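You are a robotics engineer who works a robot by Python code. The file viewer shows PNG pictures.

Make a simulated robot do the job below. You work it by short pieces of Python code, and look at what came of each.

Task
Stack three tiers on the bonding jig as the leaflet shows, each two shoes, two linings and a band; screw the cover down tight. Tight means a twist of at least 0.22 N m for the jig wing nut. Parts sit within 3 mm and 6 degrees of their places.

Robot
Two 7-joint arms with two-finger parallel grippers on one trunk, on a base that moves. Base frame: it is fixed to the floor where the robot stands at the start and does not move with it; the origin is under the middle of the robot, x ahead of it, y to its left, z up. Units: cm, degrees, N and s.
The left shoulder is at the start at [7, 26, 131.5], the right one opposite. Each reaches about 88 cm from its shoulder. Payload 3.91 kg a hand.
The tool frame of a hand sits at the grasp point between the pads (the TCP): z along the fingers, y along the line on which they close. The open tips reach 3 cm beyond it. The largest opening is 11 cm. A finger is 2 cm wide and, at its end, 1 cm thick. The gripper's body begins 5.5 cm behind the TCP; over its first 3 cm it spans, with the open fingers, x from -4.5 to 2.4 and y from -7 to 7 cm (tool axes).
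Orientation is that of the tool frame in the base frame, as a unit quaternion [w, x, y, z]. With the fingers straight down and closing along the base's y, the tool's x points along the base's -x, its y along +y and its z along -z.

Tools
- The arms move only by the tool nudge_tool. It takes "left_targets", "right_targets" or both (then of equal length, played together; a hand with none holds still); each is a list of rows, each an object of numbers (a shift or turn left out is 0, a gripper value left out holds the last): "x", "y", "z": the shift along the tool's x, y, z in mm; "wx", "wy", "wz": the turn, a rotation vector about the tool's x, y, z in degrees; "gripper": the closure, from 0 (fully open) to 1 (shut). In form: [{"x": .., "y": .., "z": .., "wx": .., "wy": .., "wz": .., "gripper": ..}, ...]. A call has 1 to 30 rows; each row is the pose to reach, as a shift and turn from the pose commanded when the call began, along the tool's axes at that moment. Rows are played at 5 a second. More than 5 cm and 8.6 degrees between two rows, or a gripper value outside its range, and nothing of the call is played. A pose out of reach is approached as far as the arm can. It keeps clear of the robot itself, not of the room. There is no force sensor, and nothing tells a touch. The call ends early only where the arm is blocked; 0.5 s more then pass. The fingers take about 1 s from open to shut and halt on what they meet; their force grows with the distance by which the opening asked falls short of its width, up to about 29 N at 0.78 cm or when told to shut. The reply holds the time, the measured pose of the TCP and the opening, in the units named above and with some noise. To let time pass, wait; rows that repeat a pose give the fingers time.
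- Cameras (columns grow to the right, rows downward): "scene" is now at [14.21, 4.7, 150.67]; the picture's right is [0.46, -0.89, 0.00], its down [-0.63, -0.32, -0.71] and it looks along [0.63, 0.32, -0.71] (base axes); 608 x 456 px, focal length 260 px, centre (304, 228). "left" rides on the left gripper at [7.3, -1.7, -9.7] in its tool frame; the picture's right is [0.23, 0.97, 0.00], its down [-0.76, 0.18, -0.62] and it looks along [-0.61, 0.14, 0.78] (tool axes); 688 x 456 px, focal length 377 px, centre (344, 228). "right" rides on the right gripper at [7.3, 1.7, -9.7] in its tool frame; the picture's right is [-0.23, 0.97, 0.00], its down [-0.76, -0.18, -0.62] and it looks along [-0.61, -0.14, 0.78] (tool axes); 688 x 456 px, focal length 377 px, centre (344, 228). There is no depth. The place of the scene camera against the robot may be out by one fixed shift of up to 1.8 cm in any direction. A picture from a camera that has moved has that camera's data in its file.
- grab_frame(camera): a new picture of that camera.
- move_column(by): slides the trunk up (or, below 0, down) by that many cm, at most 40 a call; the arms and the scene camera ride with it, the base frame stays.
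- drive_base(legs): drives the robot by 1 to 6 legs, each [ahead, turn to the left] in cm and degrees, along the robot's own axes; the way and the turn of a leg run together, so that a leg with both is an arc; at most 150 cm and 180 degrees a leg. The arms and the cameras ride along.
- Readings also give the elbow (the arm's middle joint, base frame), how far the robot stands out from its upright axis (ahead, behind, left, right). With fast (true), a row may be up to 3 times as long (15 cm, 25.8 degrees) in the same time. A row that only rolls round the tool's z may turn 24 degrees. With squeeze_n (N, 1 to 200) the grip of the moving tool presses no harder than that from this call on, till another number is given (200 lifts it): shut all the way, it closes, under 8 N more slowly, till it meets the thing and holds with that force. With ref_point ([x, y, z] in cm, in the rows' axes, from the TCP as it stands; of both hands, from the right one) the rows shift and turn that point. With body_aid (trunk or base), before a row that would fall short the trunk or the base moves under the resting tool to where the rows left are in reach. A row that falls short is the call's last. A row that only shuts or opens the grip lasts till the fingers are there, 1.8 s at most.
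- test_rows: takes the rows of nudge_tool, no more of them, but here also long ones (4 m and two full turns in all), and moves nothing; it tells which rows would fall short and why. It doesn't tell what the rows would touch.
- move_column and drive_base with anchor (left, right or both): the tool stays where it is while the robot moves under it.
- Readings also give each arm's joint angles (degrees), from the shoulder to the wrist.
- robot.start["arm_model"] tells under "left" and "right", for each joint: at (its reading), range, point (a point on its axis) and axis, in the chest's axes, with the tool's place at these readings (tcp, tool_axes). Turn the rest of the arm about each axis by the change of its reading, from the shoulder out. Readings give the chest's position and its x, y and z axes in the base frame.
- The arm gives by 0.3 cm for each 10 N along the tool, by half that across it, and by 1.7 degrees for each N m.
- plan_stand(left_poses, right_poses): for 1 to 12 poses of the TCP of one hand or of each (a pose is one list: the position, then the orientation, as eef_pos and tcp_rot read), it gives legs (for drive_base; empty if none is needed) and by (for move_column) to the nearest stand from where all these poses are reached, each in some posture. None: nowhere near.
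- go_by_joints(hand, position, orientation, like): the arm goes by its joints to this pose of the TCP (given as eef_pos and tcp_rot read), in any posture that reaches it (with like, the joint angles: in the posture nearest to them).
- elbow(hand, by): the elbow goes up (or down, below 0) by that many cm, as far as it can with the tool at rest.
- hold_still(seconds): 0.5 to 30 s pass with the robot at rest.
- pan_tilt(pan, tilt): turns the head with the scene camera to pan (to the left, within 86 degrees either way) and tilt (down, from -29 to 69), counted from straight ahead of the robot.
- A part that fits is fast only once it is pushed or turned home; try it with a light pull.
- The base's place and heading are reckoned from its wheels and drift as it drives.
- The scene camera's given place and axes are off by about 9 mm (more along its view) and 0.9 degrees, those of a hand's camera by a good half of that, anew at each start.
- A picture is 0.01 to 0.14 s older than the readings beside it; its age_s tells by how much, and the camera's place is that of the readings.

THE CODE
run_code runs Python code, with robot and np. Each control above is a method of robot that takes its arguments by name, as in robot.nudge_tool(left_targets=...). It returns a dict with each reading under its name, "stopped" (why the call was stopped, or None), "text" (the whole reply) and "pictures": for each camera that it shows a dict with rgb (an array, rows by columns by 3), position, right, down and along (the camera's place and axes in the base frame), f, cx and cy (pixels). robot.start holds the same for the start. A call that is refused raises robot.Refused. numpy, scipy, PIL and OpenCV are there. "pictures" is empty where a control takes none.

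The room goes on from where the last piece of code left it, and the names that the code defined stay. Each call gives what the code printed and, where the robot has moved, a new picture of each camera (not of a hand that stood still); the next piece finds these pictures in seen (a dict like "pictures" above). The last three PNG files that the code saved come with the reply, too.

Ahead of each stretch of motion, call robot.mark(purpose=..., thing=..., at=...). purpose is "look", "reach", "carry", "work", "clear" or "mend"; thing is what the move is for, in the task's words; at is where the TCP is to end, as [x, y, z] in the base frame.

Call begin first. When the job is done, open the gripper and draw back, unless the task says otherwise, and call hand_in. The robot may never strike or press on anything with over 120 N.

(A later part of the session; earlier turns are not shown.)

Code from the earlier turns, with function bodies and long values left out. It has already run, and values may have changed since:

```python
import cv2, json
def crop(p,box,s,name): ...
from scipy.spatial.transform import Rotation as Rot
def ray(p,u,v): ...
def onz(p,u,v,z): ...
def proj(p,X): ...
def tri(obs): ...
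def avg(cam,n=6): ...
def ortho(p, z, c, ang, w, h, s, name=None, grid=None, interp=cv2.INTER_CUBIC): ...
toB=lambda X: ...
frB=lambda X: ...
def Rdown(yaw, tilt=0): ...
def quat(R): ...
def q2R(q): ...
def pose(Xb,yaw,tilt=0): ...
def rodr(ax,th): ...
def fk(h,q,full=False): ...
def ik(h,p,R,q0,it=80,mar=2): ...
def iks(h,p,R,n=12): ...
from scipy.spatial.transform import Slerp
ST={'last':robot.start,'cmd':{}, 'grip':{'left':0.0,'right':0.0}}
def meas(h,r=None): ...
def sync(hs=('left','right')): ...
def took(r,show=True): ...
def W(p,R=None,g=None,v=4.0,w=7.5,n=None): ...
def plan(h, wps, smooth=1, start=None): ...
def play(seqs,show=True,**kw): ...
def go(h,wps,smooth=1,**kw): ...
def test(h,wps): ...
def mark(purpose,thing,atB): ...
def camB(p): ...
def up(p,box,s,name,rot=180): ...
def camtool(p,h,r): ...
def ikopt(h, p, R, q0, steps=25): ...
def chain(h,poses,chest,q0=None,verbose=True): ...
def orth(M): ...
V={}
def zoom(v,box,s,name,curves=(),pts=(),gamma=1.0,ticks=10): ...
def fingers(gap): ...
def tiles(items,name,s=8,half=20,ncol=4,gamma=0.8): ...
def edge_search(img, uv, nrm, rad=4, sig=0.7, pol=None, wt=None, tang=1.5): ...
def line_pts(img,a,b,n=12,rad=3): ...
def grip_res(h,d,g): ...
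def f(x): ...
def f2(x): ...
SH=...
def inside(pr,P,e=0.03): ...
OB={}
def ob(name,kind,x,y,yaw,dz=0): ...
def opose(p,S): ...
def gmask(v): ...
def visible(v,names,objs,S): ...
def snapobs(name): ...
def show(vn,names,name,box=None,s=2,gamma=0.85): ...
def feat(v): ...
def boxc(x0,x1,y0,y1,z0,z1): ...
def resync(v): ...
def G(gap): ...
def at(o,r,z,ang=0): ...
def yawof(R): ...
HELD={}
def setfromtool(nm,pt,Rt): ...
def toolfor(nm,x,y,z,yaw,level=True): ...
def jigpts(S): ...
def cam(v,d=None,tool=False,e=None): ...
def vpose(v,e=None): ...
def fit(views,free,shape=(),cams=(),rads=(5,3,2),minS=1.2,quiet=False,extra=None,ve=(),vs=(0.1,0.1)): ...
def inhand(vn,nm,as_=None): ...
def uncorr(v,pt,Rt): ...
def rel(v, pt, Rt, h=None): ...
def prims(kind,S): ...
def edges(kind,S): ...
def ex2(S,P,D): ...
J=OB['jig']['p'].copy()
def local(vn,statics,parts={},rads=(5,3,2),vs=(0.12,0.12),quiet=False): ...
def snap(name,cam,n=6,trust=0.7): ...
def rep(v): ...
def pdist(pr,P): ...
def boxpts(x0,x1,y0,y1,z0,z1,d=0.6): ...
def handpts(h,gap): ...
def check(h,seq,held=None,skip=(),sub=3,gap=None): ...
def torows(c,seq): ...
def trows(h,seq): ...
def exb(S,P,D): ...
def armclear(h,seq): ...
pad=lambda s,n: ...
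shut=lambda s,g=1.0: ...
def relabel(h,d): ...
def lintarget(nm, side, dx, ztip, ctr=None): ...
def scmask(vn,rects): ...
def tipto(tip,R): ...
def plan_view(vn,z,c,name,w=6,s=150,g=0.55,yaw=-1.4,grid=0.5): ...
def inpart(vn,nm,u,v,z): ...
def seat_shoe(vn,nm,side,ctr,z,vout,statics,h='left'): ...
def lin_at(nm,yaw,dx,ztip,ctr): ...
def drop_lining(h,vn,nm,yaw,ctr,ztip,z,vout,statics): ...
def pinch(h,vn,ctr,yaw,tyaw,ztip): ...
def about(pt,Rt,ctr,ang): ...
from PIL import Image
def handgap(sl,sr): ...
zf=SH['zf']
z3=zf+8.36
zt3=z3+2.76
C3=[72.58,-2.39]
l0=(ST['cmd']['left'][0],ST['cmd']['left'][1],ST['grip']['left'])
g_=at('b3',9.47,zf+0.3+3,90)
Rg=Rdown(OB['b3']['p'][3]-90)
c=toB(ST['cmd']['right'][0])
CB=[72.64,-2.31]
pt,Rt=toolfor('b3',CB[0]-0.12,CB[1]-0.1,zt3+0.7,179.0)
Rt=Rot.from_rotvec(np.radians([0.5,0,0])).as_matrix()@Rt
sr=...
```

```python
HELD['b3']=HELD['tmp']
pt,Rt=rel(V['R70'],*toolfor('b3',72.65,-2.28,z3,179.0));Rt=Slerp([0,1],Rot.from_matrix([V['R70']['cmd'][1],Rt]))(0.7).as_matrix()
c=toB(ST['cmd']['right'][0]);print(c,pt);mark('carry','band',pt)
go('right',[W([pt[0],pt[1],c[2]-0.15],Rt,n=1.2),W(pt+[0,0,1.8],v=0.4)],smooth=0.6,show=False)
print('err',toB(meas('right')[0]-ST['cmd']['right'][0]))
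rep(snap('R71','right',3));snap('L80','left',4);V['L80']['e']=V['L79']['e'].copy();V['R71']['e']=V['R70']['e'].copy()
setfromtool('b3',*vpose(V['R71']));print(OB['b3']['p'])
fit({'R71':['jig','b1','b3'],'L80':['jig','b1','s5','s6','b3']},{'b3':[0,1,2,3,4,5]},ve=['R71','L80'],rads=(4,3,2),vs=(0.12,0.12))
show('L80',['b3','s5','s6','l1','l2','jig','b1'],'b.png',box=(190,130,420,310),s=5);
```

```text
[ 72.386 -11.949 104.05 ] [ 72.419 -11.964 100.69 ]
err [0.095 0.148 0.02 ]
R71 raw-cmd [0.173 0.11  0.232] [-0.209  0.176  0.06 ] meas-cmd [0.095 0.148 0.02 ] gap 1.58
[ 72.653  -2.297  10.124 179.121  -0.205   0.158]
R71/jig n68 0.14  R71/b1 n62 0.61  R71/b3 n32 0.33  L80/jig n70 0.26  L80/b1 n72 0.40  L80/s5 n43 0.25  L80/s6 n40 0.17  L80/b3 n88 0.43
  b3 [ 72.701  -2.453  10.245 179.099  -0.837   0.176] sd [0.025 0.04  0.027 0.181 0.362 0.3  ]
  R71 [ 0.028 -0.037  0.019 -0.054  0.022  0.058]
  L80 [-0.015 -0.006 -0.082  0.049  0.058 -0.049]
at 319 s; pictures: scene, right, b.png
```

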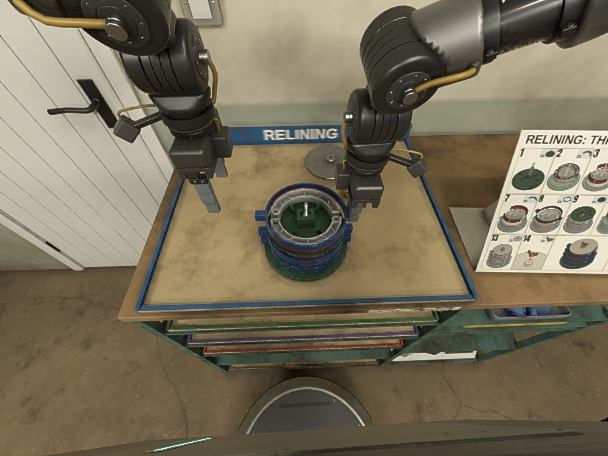

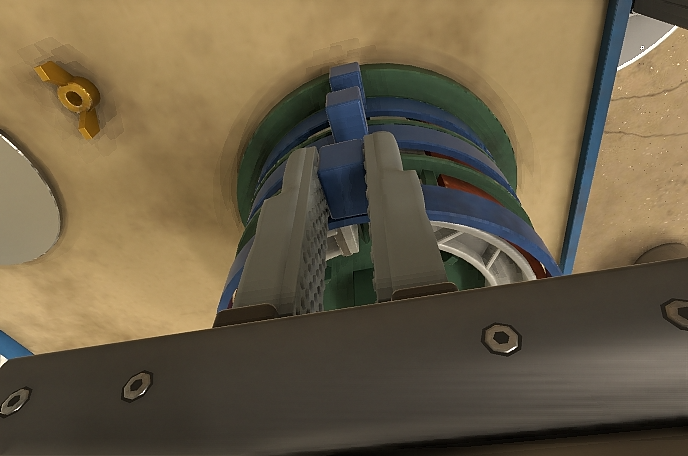

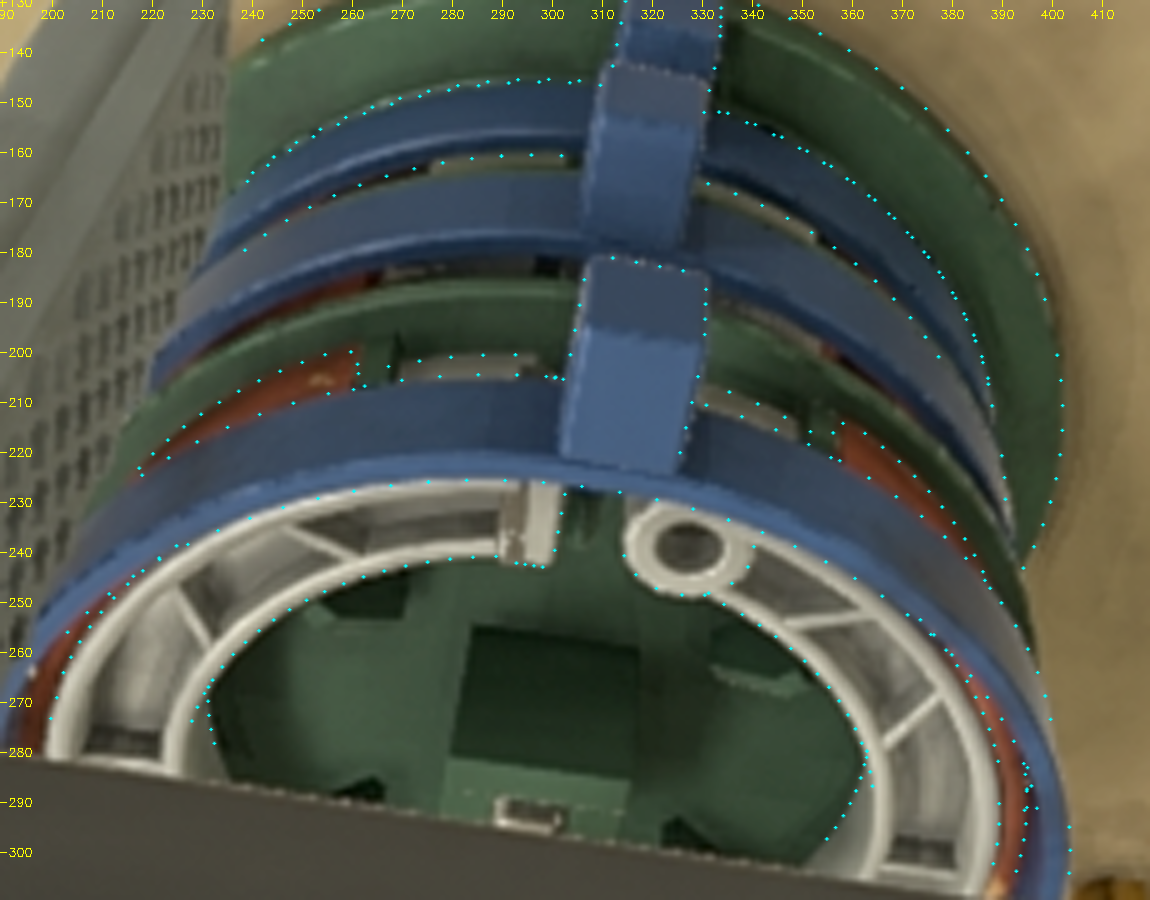

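```python
c=toB(ST['cmd']['right'][0]);pt=c+[-0.07,0.02,-1.93];mark('carry','band',pt)
go('right',[W(c+[-0.07,0.02,-0.6],n=1.2),W(pt,v=0.45),W(None,n=0.7)],smooth=0.6,show=False)
e=toB(meas('right')[0]-ST['cmd']['right'][0]);print('err',e);assert e[2]<0.45
mark('clear','band',pt+[0,0,4]);go('right',[W(None,None,G(3.0),n=1.5)],smooth=0,show=False)
rep(snap('R72','right',3));snap('L81','left',4);V['L81']['e']=V['L80']['e'].copy();V['R72']['e']=V['R71']['e'].copy();snap('S51','scene',6);scmask('S51',[(328,80,420,228)])
OB['b3']['p']=np.array([72.62,-2.35,8.35,179.1,0,0])
fit({'R72':['jig','b1','b3'],'L81':['jig','b1','s5','s6','b3'],'S51':['jig','b1','b3','s5','s6']},{'b3':[0,1,2,3,4,5]},ve=['R72','L81'],rads=(4,3,2),vs=(0.12,0.12))
show('L81',['b3','s5','s6','l1','l2','jig','b1'],'b.png',box=(190,130,420,310),s=5);show('R72',['b3','s5','s6','l1','l2','jig','b1'],'a.png',box=(200,60,580,330),s=3);
```

```text
err [ 0.036  0.109 -0.01 ]
R72 raw-cmd [0.173 0.088 0.408] [-0.119  0.047  0.188] meas-cmd [0.096 0.17  0.19 ] gap 2.94
R72/jig n65 0.10  R72/b1 n50 0.72  R72/b3 n42 0.32  L81/jig n70 0.24  L81/b1 n73 0.36  L81/s5 n39 0.23  L81/s6 n38 0.18  L81/b3 n86 0.25  S51/jig n100 0.10  S51/b1 n97 0.19  S51/b3 n110 0.21  S51/s5 n48 0.20  S51/s6 n83 0.11
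  b3 [ 72.619  -2.366   8.279 179.043  -0.154   0.338] sd [0.014 0.024 0.023 0.101 0.245 0.223]
  R72 [ 0.084  0.066  0.038 -0.075  0.091  0.029]
  L81 [-0.036 -0.002 -0.077  0.086  0.047 -0.074]
at 322 s; pictures: scene, right, b.png, a.png
```

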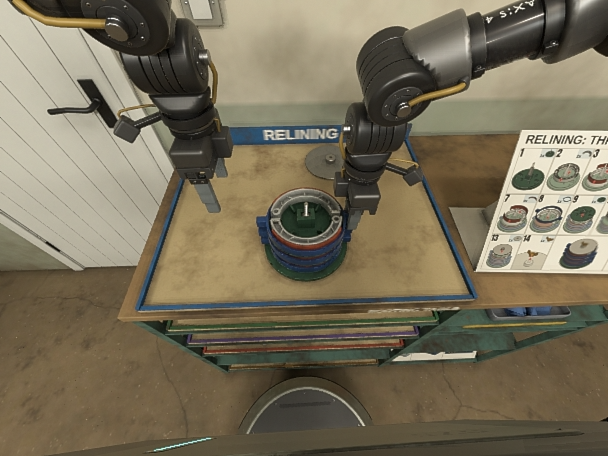

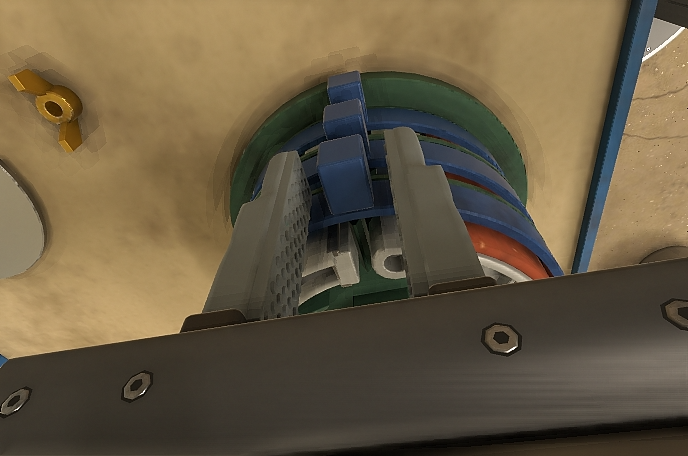

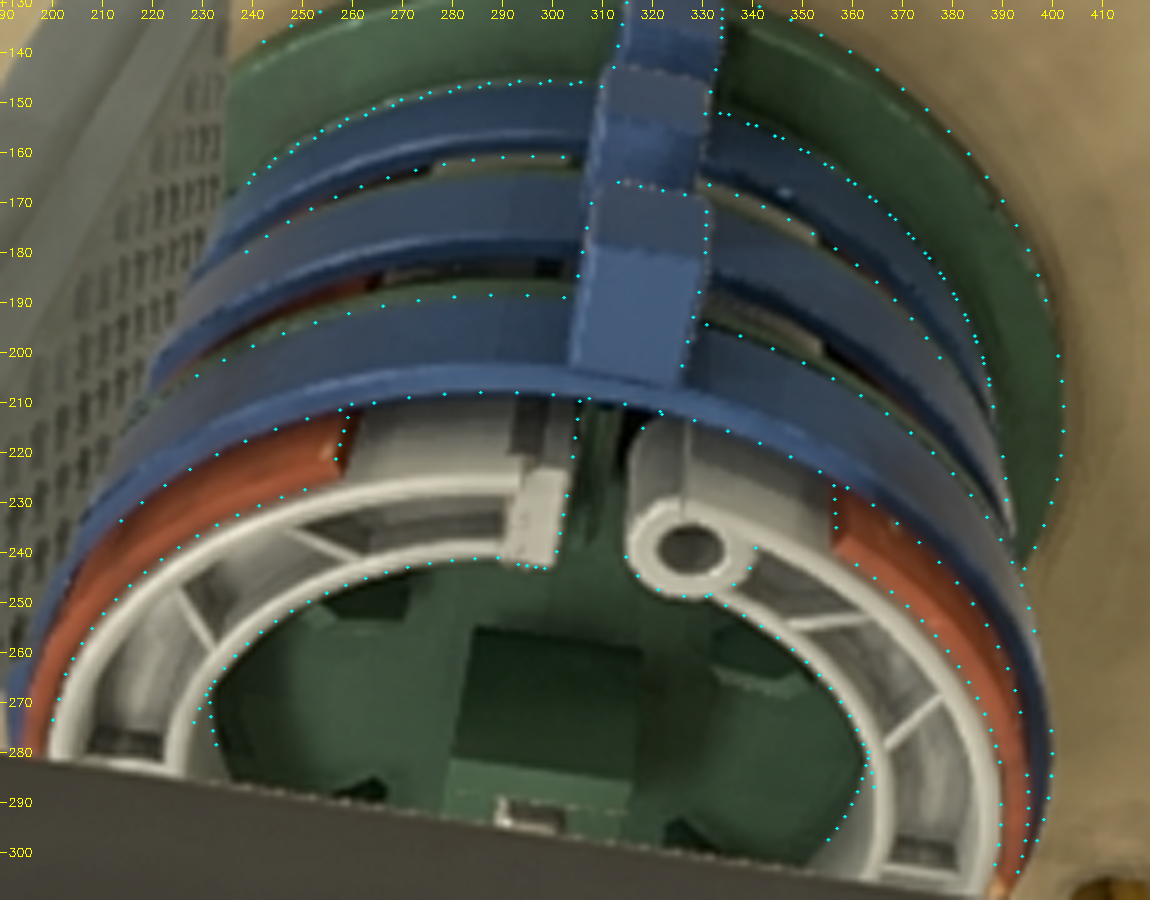

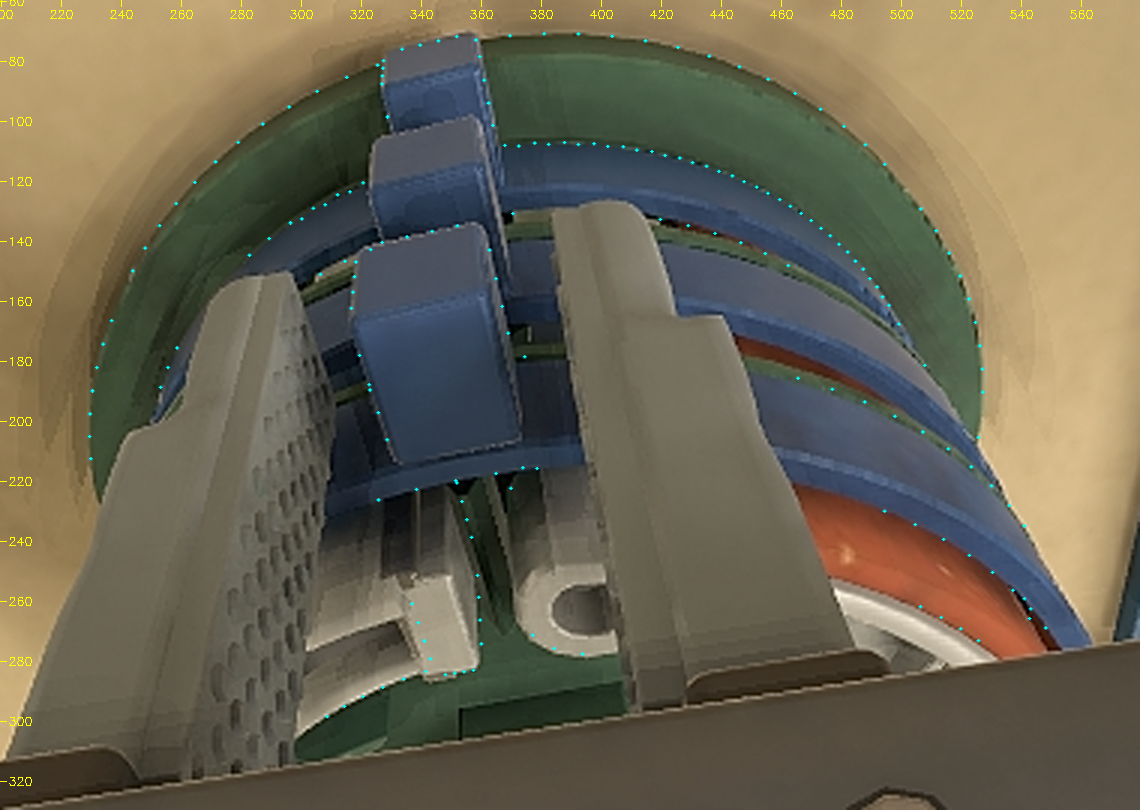

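```python
OB['b3']['p']=np.array([72.62,-2.36,8.33,179.05,0,0])
print(list(V))
zoom(V['S49'],(470,220,608,280),10,'a.png')
ims=[]
for vn in V:
    v=V[vn];c_=cam(v);P_=np.array([101.9,-11.8,zf+1.5]);d=P_-c_['position']
    if d@c_['along']<=0 or v['cam']=='scene': continue
    uv=proj(c_,P_)
    if 25<uv[0]<663 and 25<uv[1]<300: print(vn,uv.round(0),round(np.linalg.norm(d),1),'elev',round(np.degrees(np.arcsin(-d[2]/np.linalg.norm(d)))))
print('nut')
for vn in V:
    v=V[vn];c_=cam(v);P_=np.array([87.8,-14.7,zf+1.2]);d=P_-c_['position']
    if d@c_['along']<=0 or v['cam']=='scene': continue
    uv=proj(c_,P_)
    if 25<uv[0]<663 and 25<uv[1]<330: print(vn,uv.round(0),round(np.linalg.norm(d),1),'elev',round(np.degrees(np.arcsin(-d[2]/np.linalg.norm(d)))),'az',round(np.degrees(np.arctan2(-d[1],-d[0]))))
```

```text
['S4', 'L4', 'R4', 'L5', 'R5', 'L6', 'L7', 'L8', 'L9', 'L10', 'S10', 'L11', 'L12', 'L13', 'L14', 'L15', 'L16', 'L17', 'L18', 'R18', 'S18', 'R19', 'R20', 'R21', 'S21', 'R22', 'R23', 'S23', 'R24', 'L25', 'R25', 'L26', 'L27', 'L28', 'R29', 'L29', 'R30', 'S30', 'R31', 'L31', 'S31', 'R32', 'L32', 'S32', 'R33', 'L33', 'S33', 'L34', 'R34', 'S34', 'L35', 'L36', 'S36', 'L37', 'L38', 'S38', 'L39', 'L40', 'L41', 'L42', 'L43', 'L44', 'L45', 'L46', 'R46', 'L47', 'L48', 'L49', 'R47', 'L50', 'S39', 'R48', 'L51', 'R49', 'L52', 'R50', 'L53', 'R51', 'R52', 'R53', 'L54', 'S40', 'R54', 'L55', 'R55', 'L56', 'S41', 'L57', 'R56', 'S42', 'L58', 'R57', 'L59', 'S43', 'L60', 'L61', 'S44', 'L62', 'L63', 'S45', 'L64', 'L65', 'S46', 'L66', 'L67', 'S47', 'L68', 'L69', 'S48', 'L70', 'R58', 'L71', 'R59', 'L72', 'R60', 'L73', 'R61', 'L74', 'R62', 'R63', 'R64', 'L75', 'R65', 'L76', 'R66', 'L77', 'R67', 'L78', 'R68', 'S49', 'R69', 'R70', 'L79', 'S50', 'R71', 'L80', 'R72', 'L81', 'S51']
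R4 [128. 296.] 53.6 elev 35
R5 [130. 294.] 53.7 elev 35
R30 [587. 271.] 33.9 elev 37
L41 [619. 293.] 34.8 elev 33
L57 [645. 207.] 25.6 elev 45
nut
R4 [226. 258.] 44.5 elev 44 az -128
R5 [228. 256.] 44.6 elev 44 az -128
L7 [436. 323.] 27.0 elev 36 az 118
R34 [236. 313.] 26.7 elev 37 az -124
L41 [424. 290.] 29.0 elev 41 az 118
L42 [432. 310.] 27.6 elev 38 az 118
R53 [ 54. 111.] 26.2 elev 48 az -169
R54 [ 30. 124.] 25.0 elev 46 az -167
L69 [558. 286.] 37.4 elev 36 az 140
L70 [564. 298.] 36.3 elev 34 az 139
L71 [412. 318.] 48.9 elev 37 az 114
L72 [413. 318.] 48.9 elev 38 az 115
L73 [413. 318.] 48.8 elev 37 az 115
L74 [413. 318.] 48.9 elev 37 az 115
L75 [412. 317.] 48.9 elev 37 az 114
L76 [413. 318.] 48.9 elev 37 az 115
L77 [413. 318.] 48.9 elev 38 az 115
L78 [413. 318.] 48.9 elev 37 az 114
R70 [87. 90.] 28.8 elev 53 az -167
L79 [412. 318.] 48.9 elev 38 az 114
R71 [70. 99.] 27.5 elev 51 az -167
L80 [412. 318.] 48.9 elev 38 az 114
R72 [ 49. 109.] 26.1 elev 48 az -167
L81 [412. 318.] 48.9 elev 37 az 114
at 322 s; pictures: a.png
```

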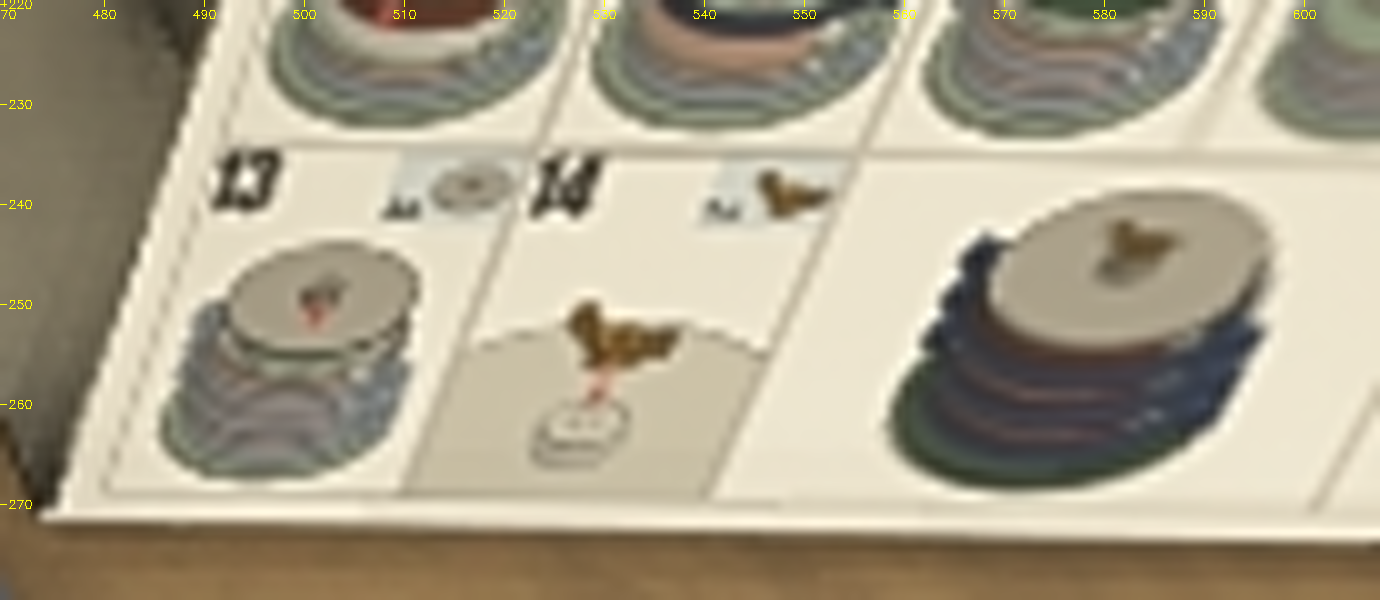

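```python
def crop(vn,P_,half,s):
    uv=proj(cam(V[vn]),P_);x0=int(max(0,min(V[vn]['rgb'].shape[1]-2*half,uv[0]-half)));y0=int(max(0,uv[1]-half))
    im=zoom(V[vn],(x0,y0,x0+2*half,y0+2*half),s,None,gamma=0.8);cv2.putText(im,vn,(60,60),0,0.8,(255,255,255),2);return im
Pn=np.array([87.8,-14.7,zf+1.2])
Image.fromarray(np.vstack([np.hstack([crop(v,Pn,55,5) for v in ('R53','R72','R70')]),np.hstack([crop(v,Pn,55,5) for v in ('R56','L41','R34')])])).save('a.png')
Pc=np.array([101.9,-11.8,zf+1.2])
Image.fromarray(np.hstack([crop(v,Pc,45,6) for v in ('R30','L41','L57')])).save('b.png')
```

```text
at 322 s; pictures: a.png, b.png
```

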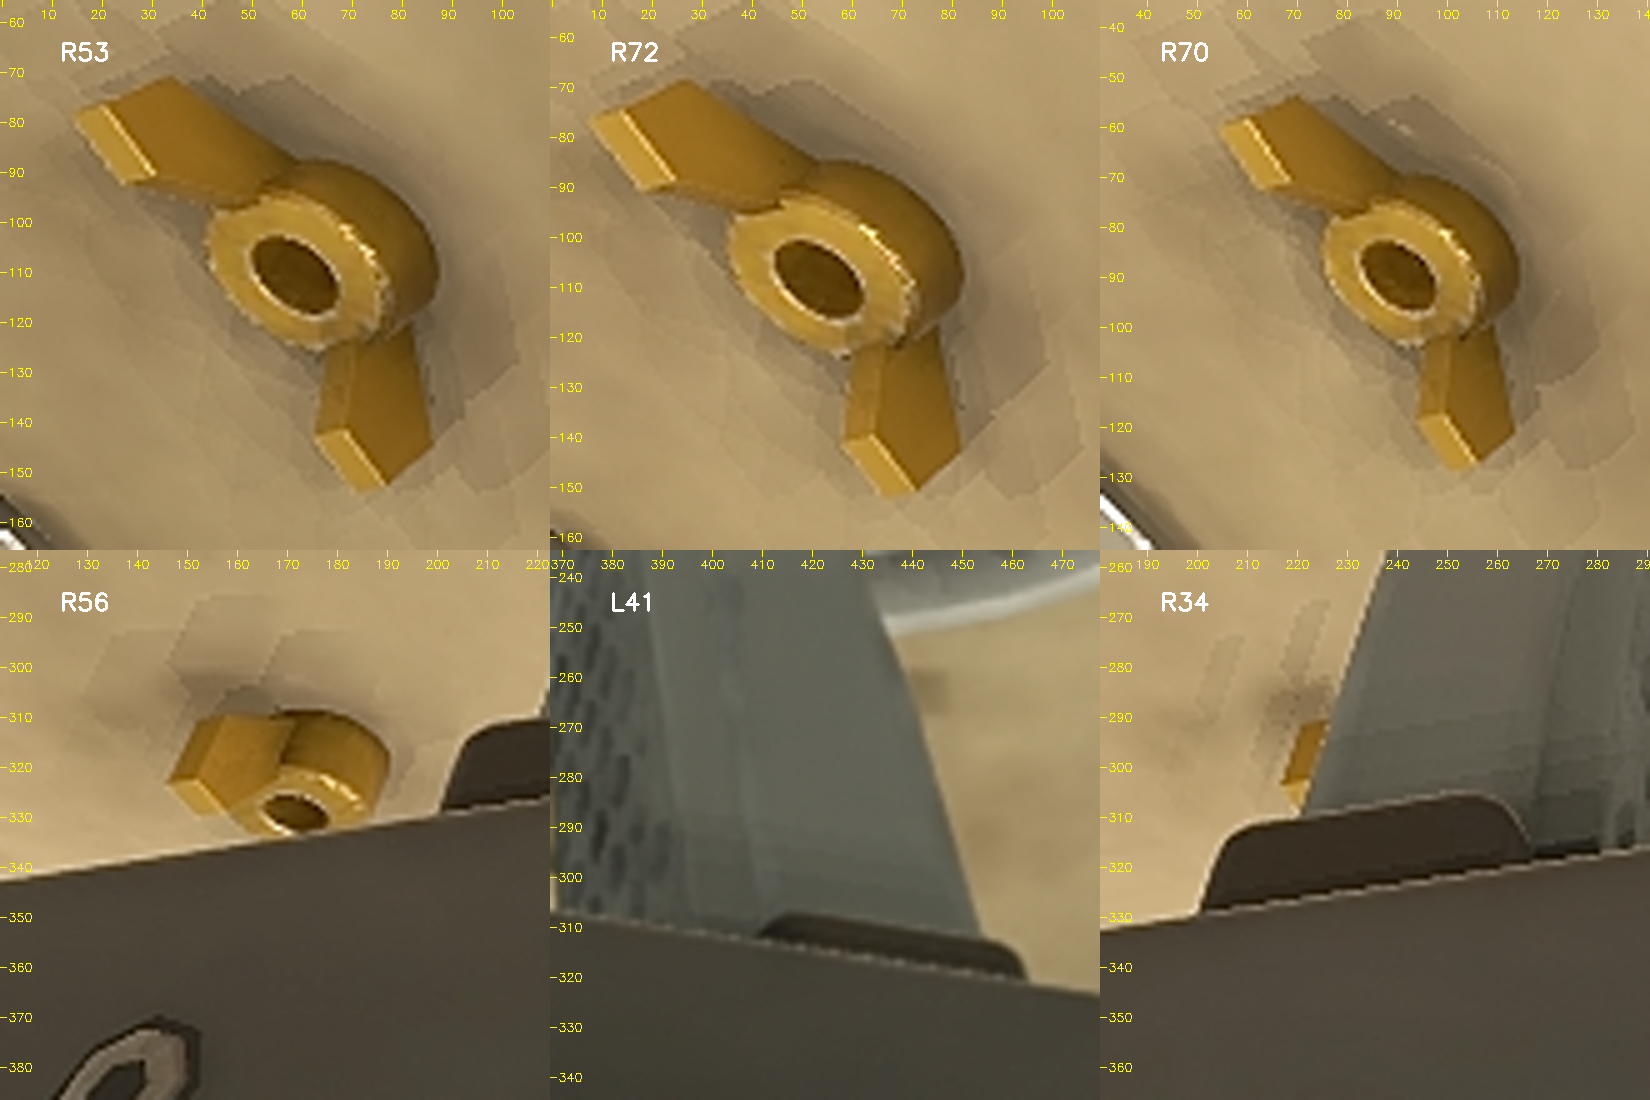

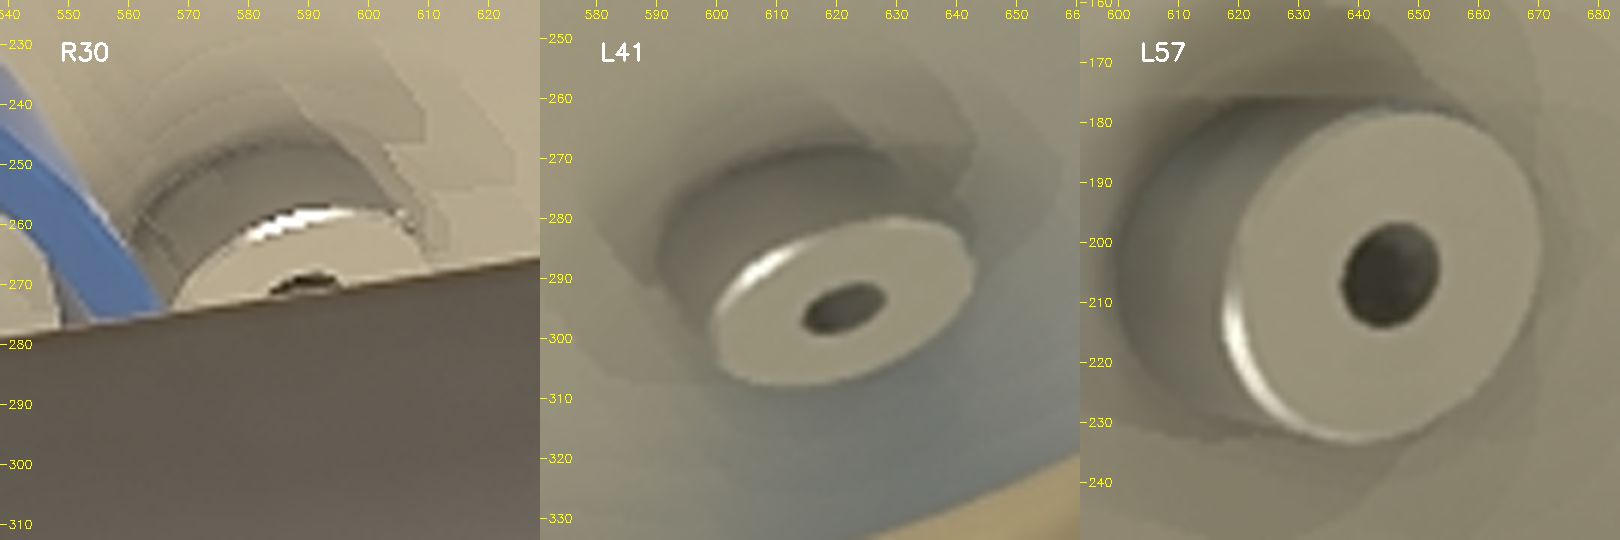

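```python
C=lambda n:cam(V[n])
X,r=tri([(C('L57'),645.3,205.5),(C('L41'),621.3,295.2),(C('R30'),588,272.8)]);print('cover hole',X,X[2]-zf,np.round(r,1))
for z in (1.3,1.5,1.7):
    print(z,[np.round(onz(C(n),u,v,zf+z)[:2],2) for n,u,v in (('L57',645.3,205.5),('L41',621.3,295.2),('R30',588,272.8))])
fit({'L57':['cov'],'R68':['cov'],'R70':['cov'],'R72':['cov'],'S49':['cov'],'L41':['cov'],'R58':['cov'],'L63':['cov']},{'cov':[0,1]},shape=('cR','cT'),rads=(5,3,2))
Xn,r=tri([(C('R53'),58.5,110.7),(C('R72'),53.5,108.3),(C('R70'),90,89.3),(C('R56'),171.5,329.3),(C('S49'),347,192.6)]);print('nut hole',Xn,Xn[2]-zf,np.round(r,1))
a=plan_view('L57',X[2],X[:2],None,w=5,s=160,grid=0.25);b=plan_view('R72',Xn[2],Xn[:2],None,w=6.4,s=125,grid=0.25);Image.fromarray(np.hstack([a,b])).save('a.png')
```

```text
cover hole [101.956 -11.76   90.565] 1.6497085343628584 [[ 1.5  0.3]
 [-0.1 -1. ]
 [-0.   0.2]]
1.3 [array([101.97, -12.02]), array([102.49, -12.16]), array([102.26, -11.42])]
1.5 [array([101.96, -11.82]), array([102.23, -11.99]), array([102.08, -11.62])]
1.7 [array([101.96, -11.62]), array([101.97, -11.81]), array([101.89, -11.81])]
L57/cov n65 0.61  R68/cov n23 0.62  R70/cov n36 0.69  R72/cov n26 0.93  S49/cov n95 0.29  L41/cov n52 0.83  R58/cov n25 1.28  L63/cov n20 0.95
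  cov [101.922 -11.654   0.      0.      0.      0.   ] sd [0.009 0.01 ]
  {'cR': (7.73, 0.01), 'cT': (0.36, 0.02)}
nut hole [ 87.719 -14.66   89.923] 1.00728528406394 [[-0.5 -0.4]
 [-0.5 -0.7]
 [ 0.1 -0.1]
 [-0.3  0.8]
 [-0.2  0.2]]
at 322 s; pictures: a.png
```

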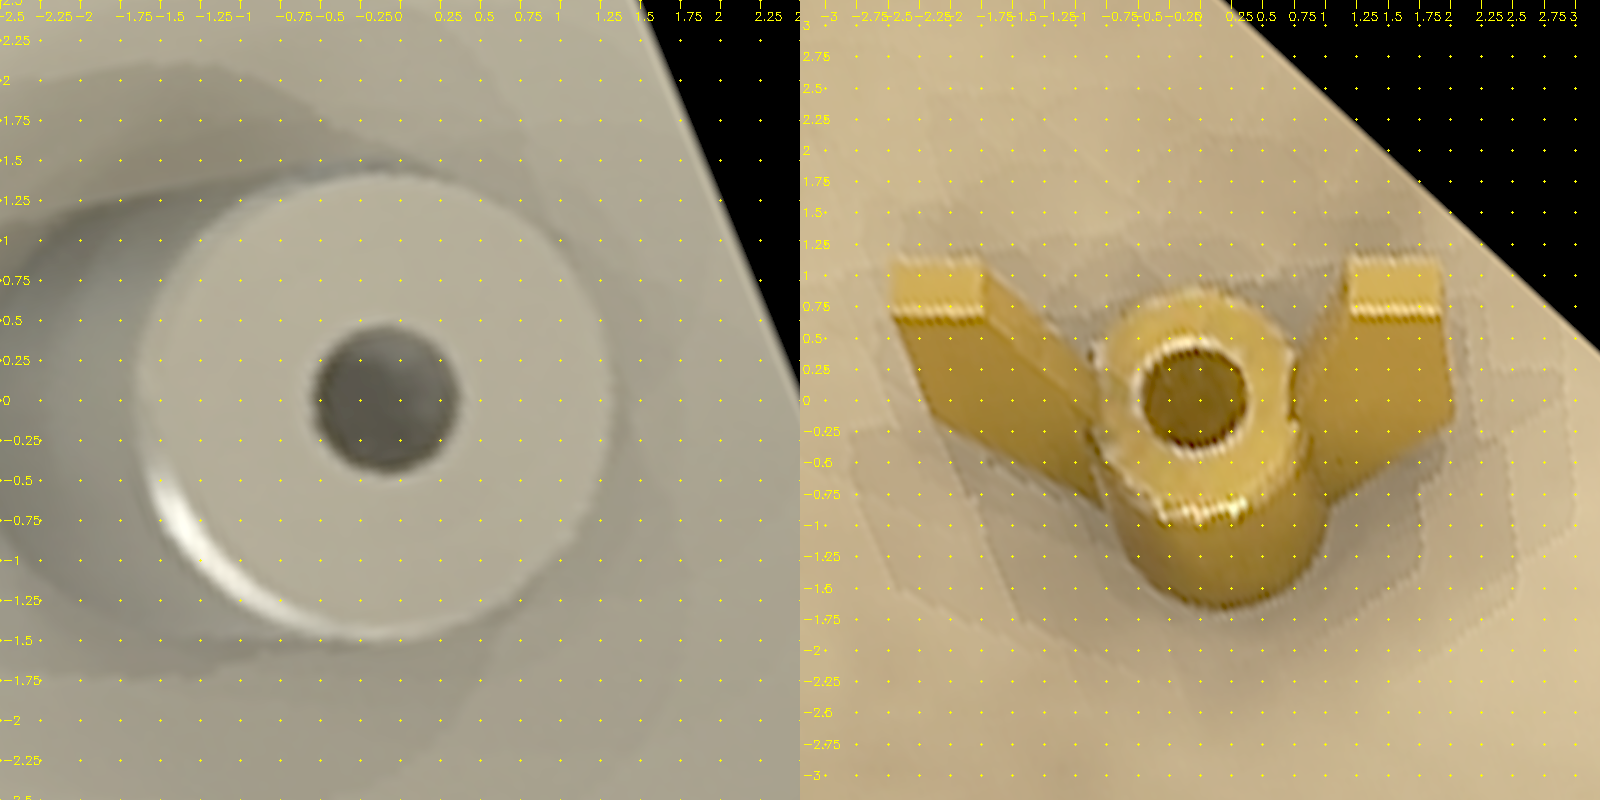

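```python
SH['cHR']=1.5;SH['cHH']=1.65;SH['cT']=0.38;OB['cov']['p'][:2]=[101.94,-11.68]
ch=toB(ST['last']['chest position']);qL=np.array(ST['last']['left_joint angles']);qR=np.array(ST['last']['right_joint angles'])
def holdpose(a,tilt,r,z):
    R=Rdown(a-180,tilt);return tipto([J[0]+r*np.cos(np.radians(a)),-2.37+r*np.sin(np.radians(a)),z],R),R
for a in (45,55,128,135,145):
    for tl,r_,z_ in ((30,9.73,zf+1.06),(40,15,102)):
        P_,R_=holdpose(a,tl,r_,z_);q,e,m=ikopt('left',P_-ch,R_,qL,25);print(a,tl,q.round(0),round(e,2),round(m))
for yw in (180,191,200):
    for tl in (-28,):
        R_=Rdown(yw,tl);P_=tipto([101.94+0.6*np.cos(np.radians(yw-180)),-11.68+0.6*np.sin(np.radians(yw-180)),zf+1.05],R_);q,e,m=ikopt('right',P_-ch,R_,np.r_[qR[:6],0],25);print('cover',yw,q.round(0),round(e,2),round(m))
for yw in (230,268.6):
    R_=Rdown(yw,-28);q,e,m=ikopt('right',np.array([72.6,-3.2,106])-ch,R_,np.r_[qR[:6],-70],25);print('place',yw,q.round(0),round(e,2),round(m))
for P_,yw in (([87.7,-14.7,92.1],268.6),([72.6,-2.4,106],350),([72.6,-2.4,105],180),([72.6,-2.4,105],25)):
    q,e,m=ikopt('right',np.array(P_)-ch,Rdown(yw),np.r_[qR[:6],188-yw],25);print('nut',yw,q.round(0),round(e,2),round(m))
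```

```text
45 30 [  93.    7. -120.   64.  -54.   44.   20.] 0.0 27
45 40 [ 105.    6. -134.   54.  -46.   75.   20.] 0.0 13
55 30 [  92.   15. -114.   76.  -52.   34.   33.] 0.0 32
55 40 [ 104.   19. -119.   70.  -51.   58.   29.] 0.0 28
128 30 [  90.   23. -112.  132.  -52.  -38.  135.] 0.0 12
128 40 [ 126.   24. -145.  142.  -10.  -25.  127.] 3.7 -99
135 30 [  94.   15. -117.  134.  -55.  -43.  153.] 0.01 10
135 40 [ 129.   13. -145.  142.  -12.  -28.  144.] 5.31 -99
145 30 [ 112.   -7. -145.  134.  -24.  -46.  170.] 1.1 -99
145 40 [ 136.   -5. -145.  142.  -12.  -31.  170.] 6.52 -99
cover 180 [  86.    1. -105.   38.  -56.   -9.  -51.] 0.0 24
cover 191 [  86.    4. -104.   42.  -53.   -6.  -62.] 0.0 27
cover 200 [  86.    6. -106.   43.  -50.    0.  -69.] 0.0 29
place 230 [ 114.   17. -111.  122.  -50.  -10.  -36.] 0.02 22
place 268.6 [ 108.   23. -106.  112.  -47.   10.  -85.] 0.0 32
nut 268.6 [  97.    6. -124.   63.  -63.   20. -119.] 0.0 21
nut 350 [ 124.   -2. -124.  102.  -49.   27. -157.] 0.0 15
nut 180 [ 119.    0. -118.  101.  -57.   23.   10.] 0.0 23
nut 25 [ 114.    2. -112.  100.  -66.   21.  163.] 0.0 9
at 322 s; pictures: none, as the robot has not moved
```

```python
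Rc=Rdown(191,-28);fw=np.array([np.cos(np.radians(11)),np.sin(np.radians(11)),0])
gc=tipto(np.array([*OB['cov']['p'][:2],zf+0.4+0.68])+0.55*fw,Rc);c=toB(ST['cmd']['right'][0]);print(gc)
sr=plan('right',[W(c+[0,-0.7,1.2],None,v=1.5),W(c+[0.5,-3.0,3.0],None,G(3.6),v=3),W([88,-15,102],Rdown(145,-14),G(5)),W(gc+[-1.2,-0.3,4.5],Rc,G(5)),W(gc+[-0.4,-0.1,2.4],Rc,G(5),v=2)],smooth=1.5)
check('right',sr);armclear('right',sr);ok=trows('right',sr+plan('right',[W(gc)],start=sr[-1]))
Pw,Rw=holdpose(55,40,16.5,102.5)
sl=plan('left',[W(Pw,Rw,G(7.6))],smooth=1.5);check('left',sl);ok&=trows('left',sl);handgap(sl,sr)
if ok:
    mark('reach','cover',gc);play({'left':sl,'right':sr})
    rep(snap('R73','right',5));rep(snap('L82','left',5));snap('S52','scene',6)
    fit({'R73':['cov']},{'cov':[0,1]},rads=(7,4,2));show('R73',['cov'],'a.png')
    local('L82',['jig','b1','b2','b3','s5','s6']);show('L82',['jig','b1','b2','b3','s5','s6','l2'],'b.png')
```

```text
[101.097 -11.844  92.645]
rows 19 fing-b3 0.38@1; fing-p2 0.67@1; fing-s5 1.38@1; fing-s6 1.41@1
arm axis to leaflet 16.3 q [  91.    5. -113.   49.  -51.   -1.  -53.] margin 28
every row is in reach
rows 9 
every row is in reach
hand gap (16.3, 12)
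t 325.8 stopped None
  left B [ 83.183  12.716 104.79 ] gap 7.61 err [ 0.054 -0.01  -0.008] [ 0.304 -0.43  -0.057] q [105.3, 19.2, -123.3, 68.9, -48.6, 60.4, 29.2]
  right B [100.675 -11.798  95.06 ] gap 4.96 err [-0.022  0.146  0.015] [-0.106 -0.141  0.007] q [95.2, 2.5, -127.0, 51.4, -42.4, 6.0, -41.8]
  chest [ 24.523  -0.41  124.83 ]
R73 raw-cmd [0.061 0.049 0.217] [ 0.017 -0.136 -0.047] meas-cmd [-0.022  0.146  0.015] gap 4.96
L82 raw-cmd [-0.085 -0.02   0.042] [ 0.331 -0.351 -0.036] meas-cmd [ 0.054 -0.01  -0.008] gap 7.61
R73/cov n44 0.11
  cov [101.938 -11.798   0.      0.      0.      0.   ] sd [0.012 0.007]
L82/jig n96 0.32  L82/b1 n87 0.35  L82/b2 n84 0.59  L82/b3 n74 0.34  L82/s5 n66 0.71  L82/s6 n76 0.49
  L82 [ 0.025 -0.017  0.001  0.084 -0.091 -0.045]
  true tool [ 83.149  12.704 104.805] yaw -125.08 true-cmd [ 0.02  -0.022  0.006] [ 0.415 -0.442 -0.081]
at 326 s; pictures: scene, right, left, a.png, b.png
```

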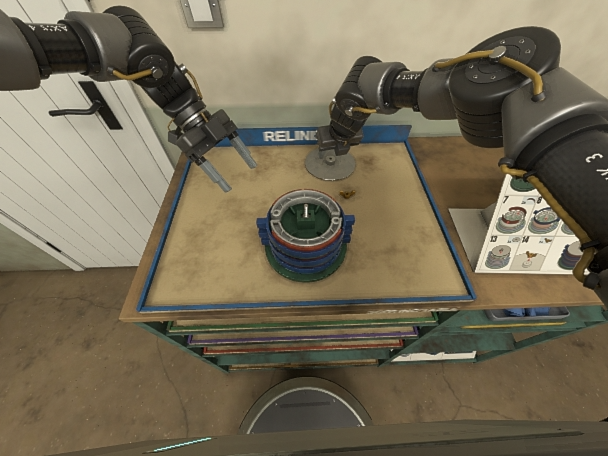

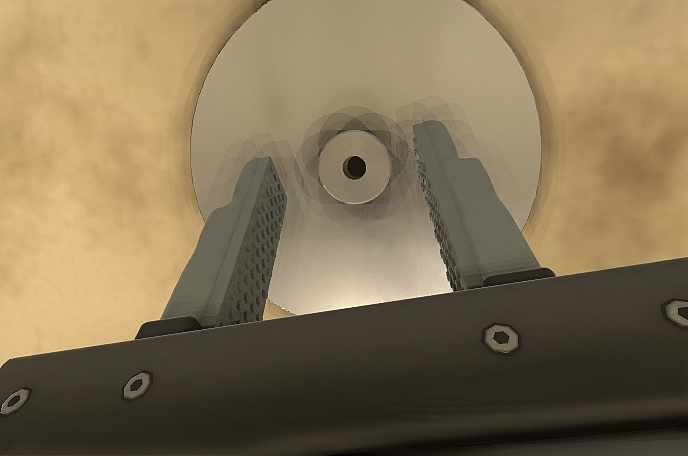

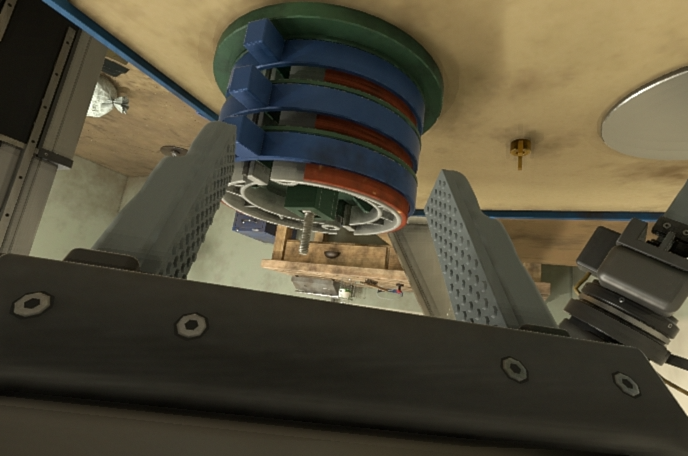

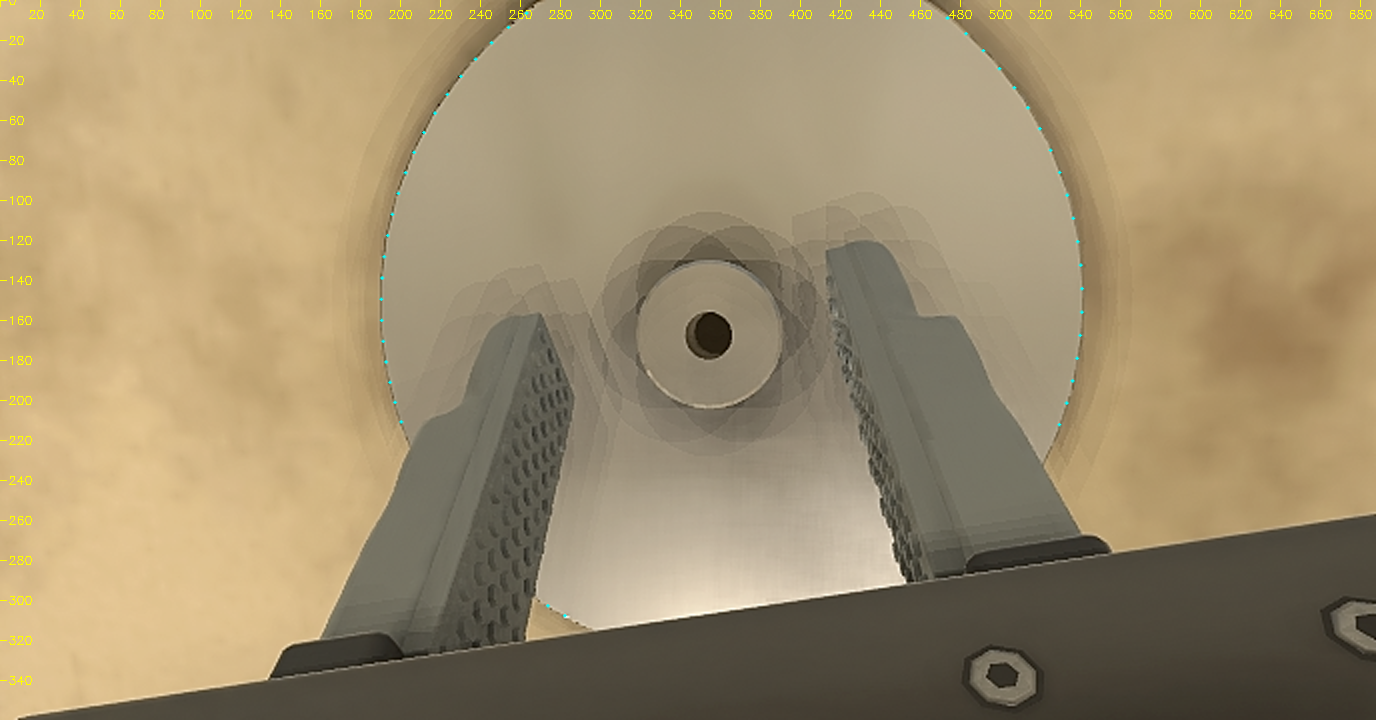

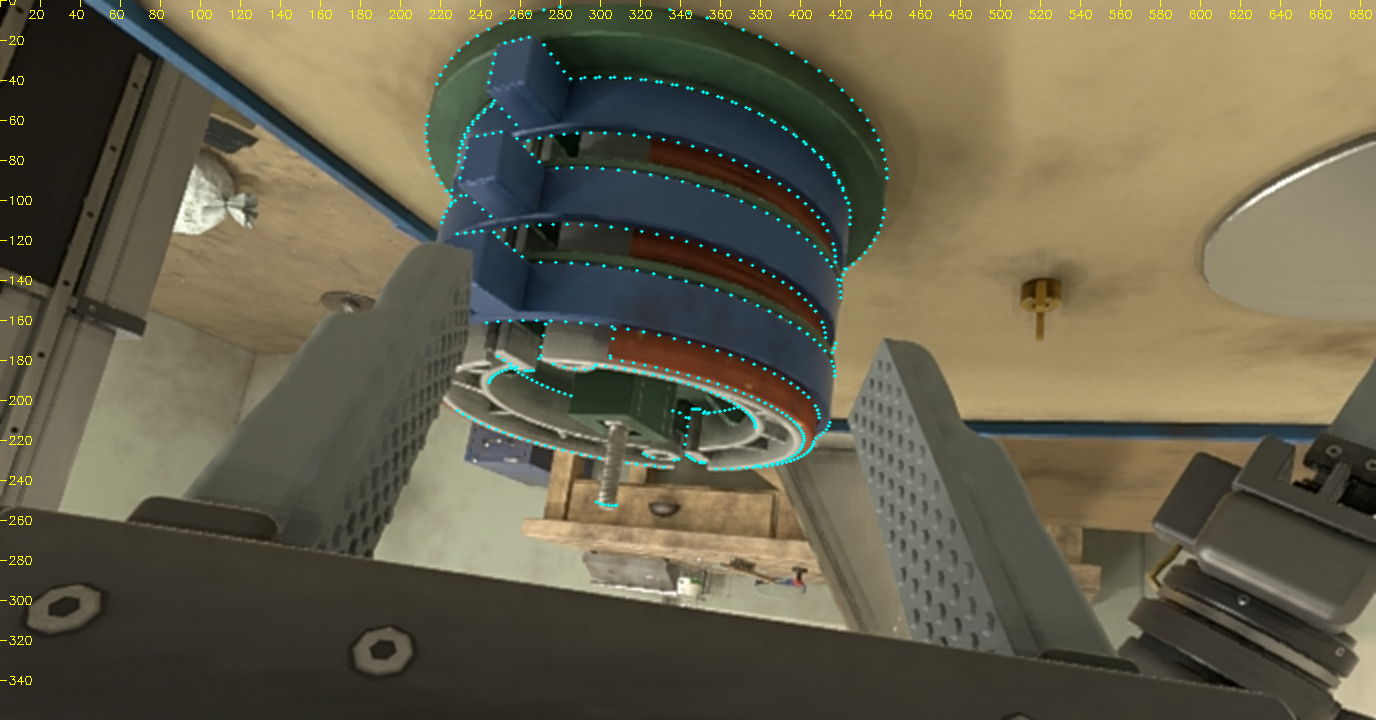

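```python
hb=onz(C('R73'),354.3,167.3,zf+1.65);print('hub',hb)
gc=tipto(np.array([hb[0],hb[1],zf+0.4+0.68])+0.55*fw,Rc);pr,Rr=rel(V['R73'],gc,Rc)
sr=plan('right',[W(pr+[-0.1,0,0.9],Rr,G(4.4),v=1.2),W(pr,v=0.8)],smooth=0.8);check('right',sr)
mark('reach','cover',pr);play({'right':shut(sr)})
rep(snap('R74','right',4));snap('L83','left',3);fit({'R74':['cov']},{'cov':[0,1]},rads=(5,3,2));inhand('R74','cov')
a=plan_view('R74',zf+1.65,OB['cov']['p'][:2],None,w=5,s=160,grid=0.25);b=plan_view('R74',zf,OB['cov']['p'][:2],None,w=2,s=400,grid=0.25);Image.fromarray(np.hstack([a,b])).save('a.png')
```

```text
hub [101.93  -11.813  90.566]
rows 4 fing-cov 0.19@4; fing-floor 0.57@4
t 328.5 stopped None
  left B [ 83.219  12.722 104.81 ] gap 7.61 err [ 0.089 -0.004  0.012] [ 0.304 -0.43  -0.057] q [105.2, 19.2, -123.3, 68.9, -48.5, 60.3, 29.2]
  right B [101.106 -11.936  92.69 ] gap 2.89 err [0.025 0.071 0.08 ] [-0.049 -0.17  -0.138] q [91.1, 1.8, -124.0, 46.1, -43.1, 5.0, -46.4]
  chest [ 24.477  -0.367 124.97 ]
R74 raw-cmd [0.022 0.029 0.309] [-0.181  0.04  -0.144] meas-cmd [0.025 0.071 0.08 ] gap 2.89
R74/cov n47 0.34
  cov [101.884 -11.822   0.      0.      0.      0.   ] sd [0.012 0.007]
in hand cov [-1.03  -0.026  3.699]
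at 329 s; pictures: scene, right, a.png
```

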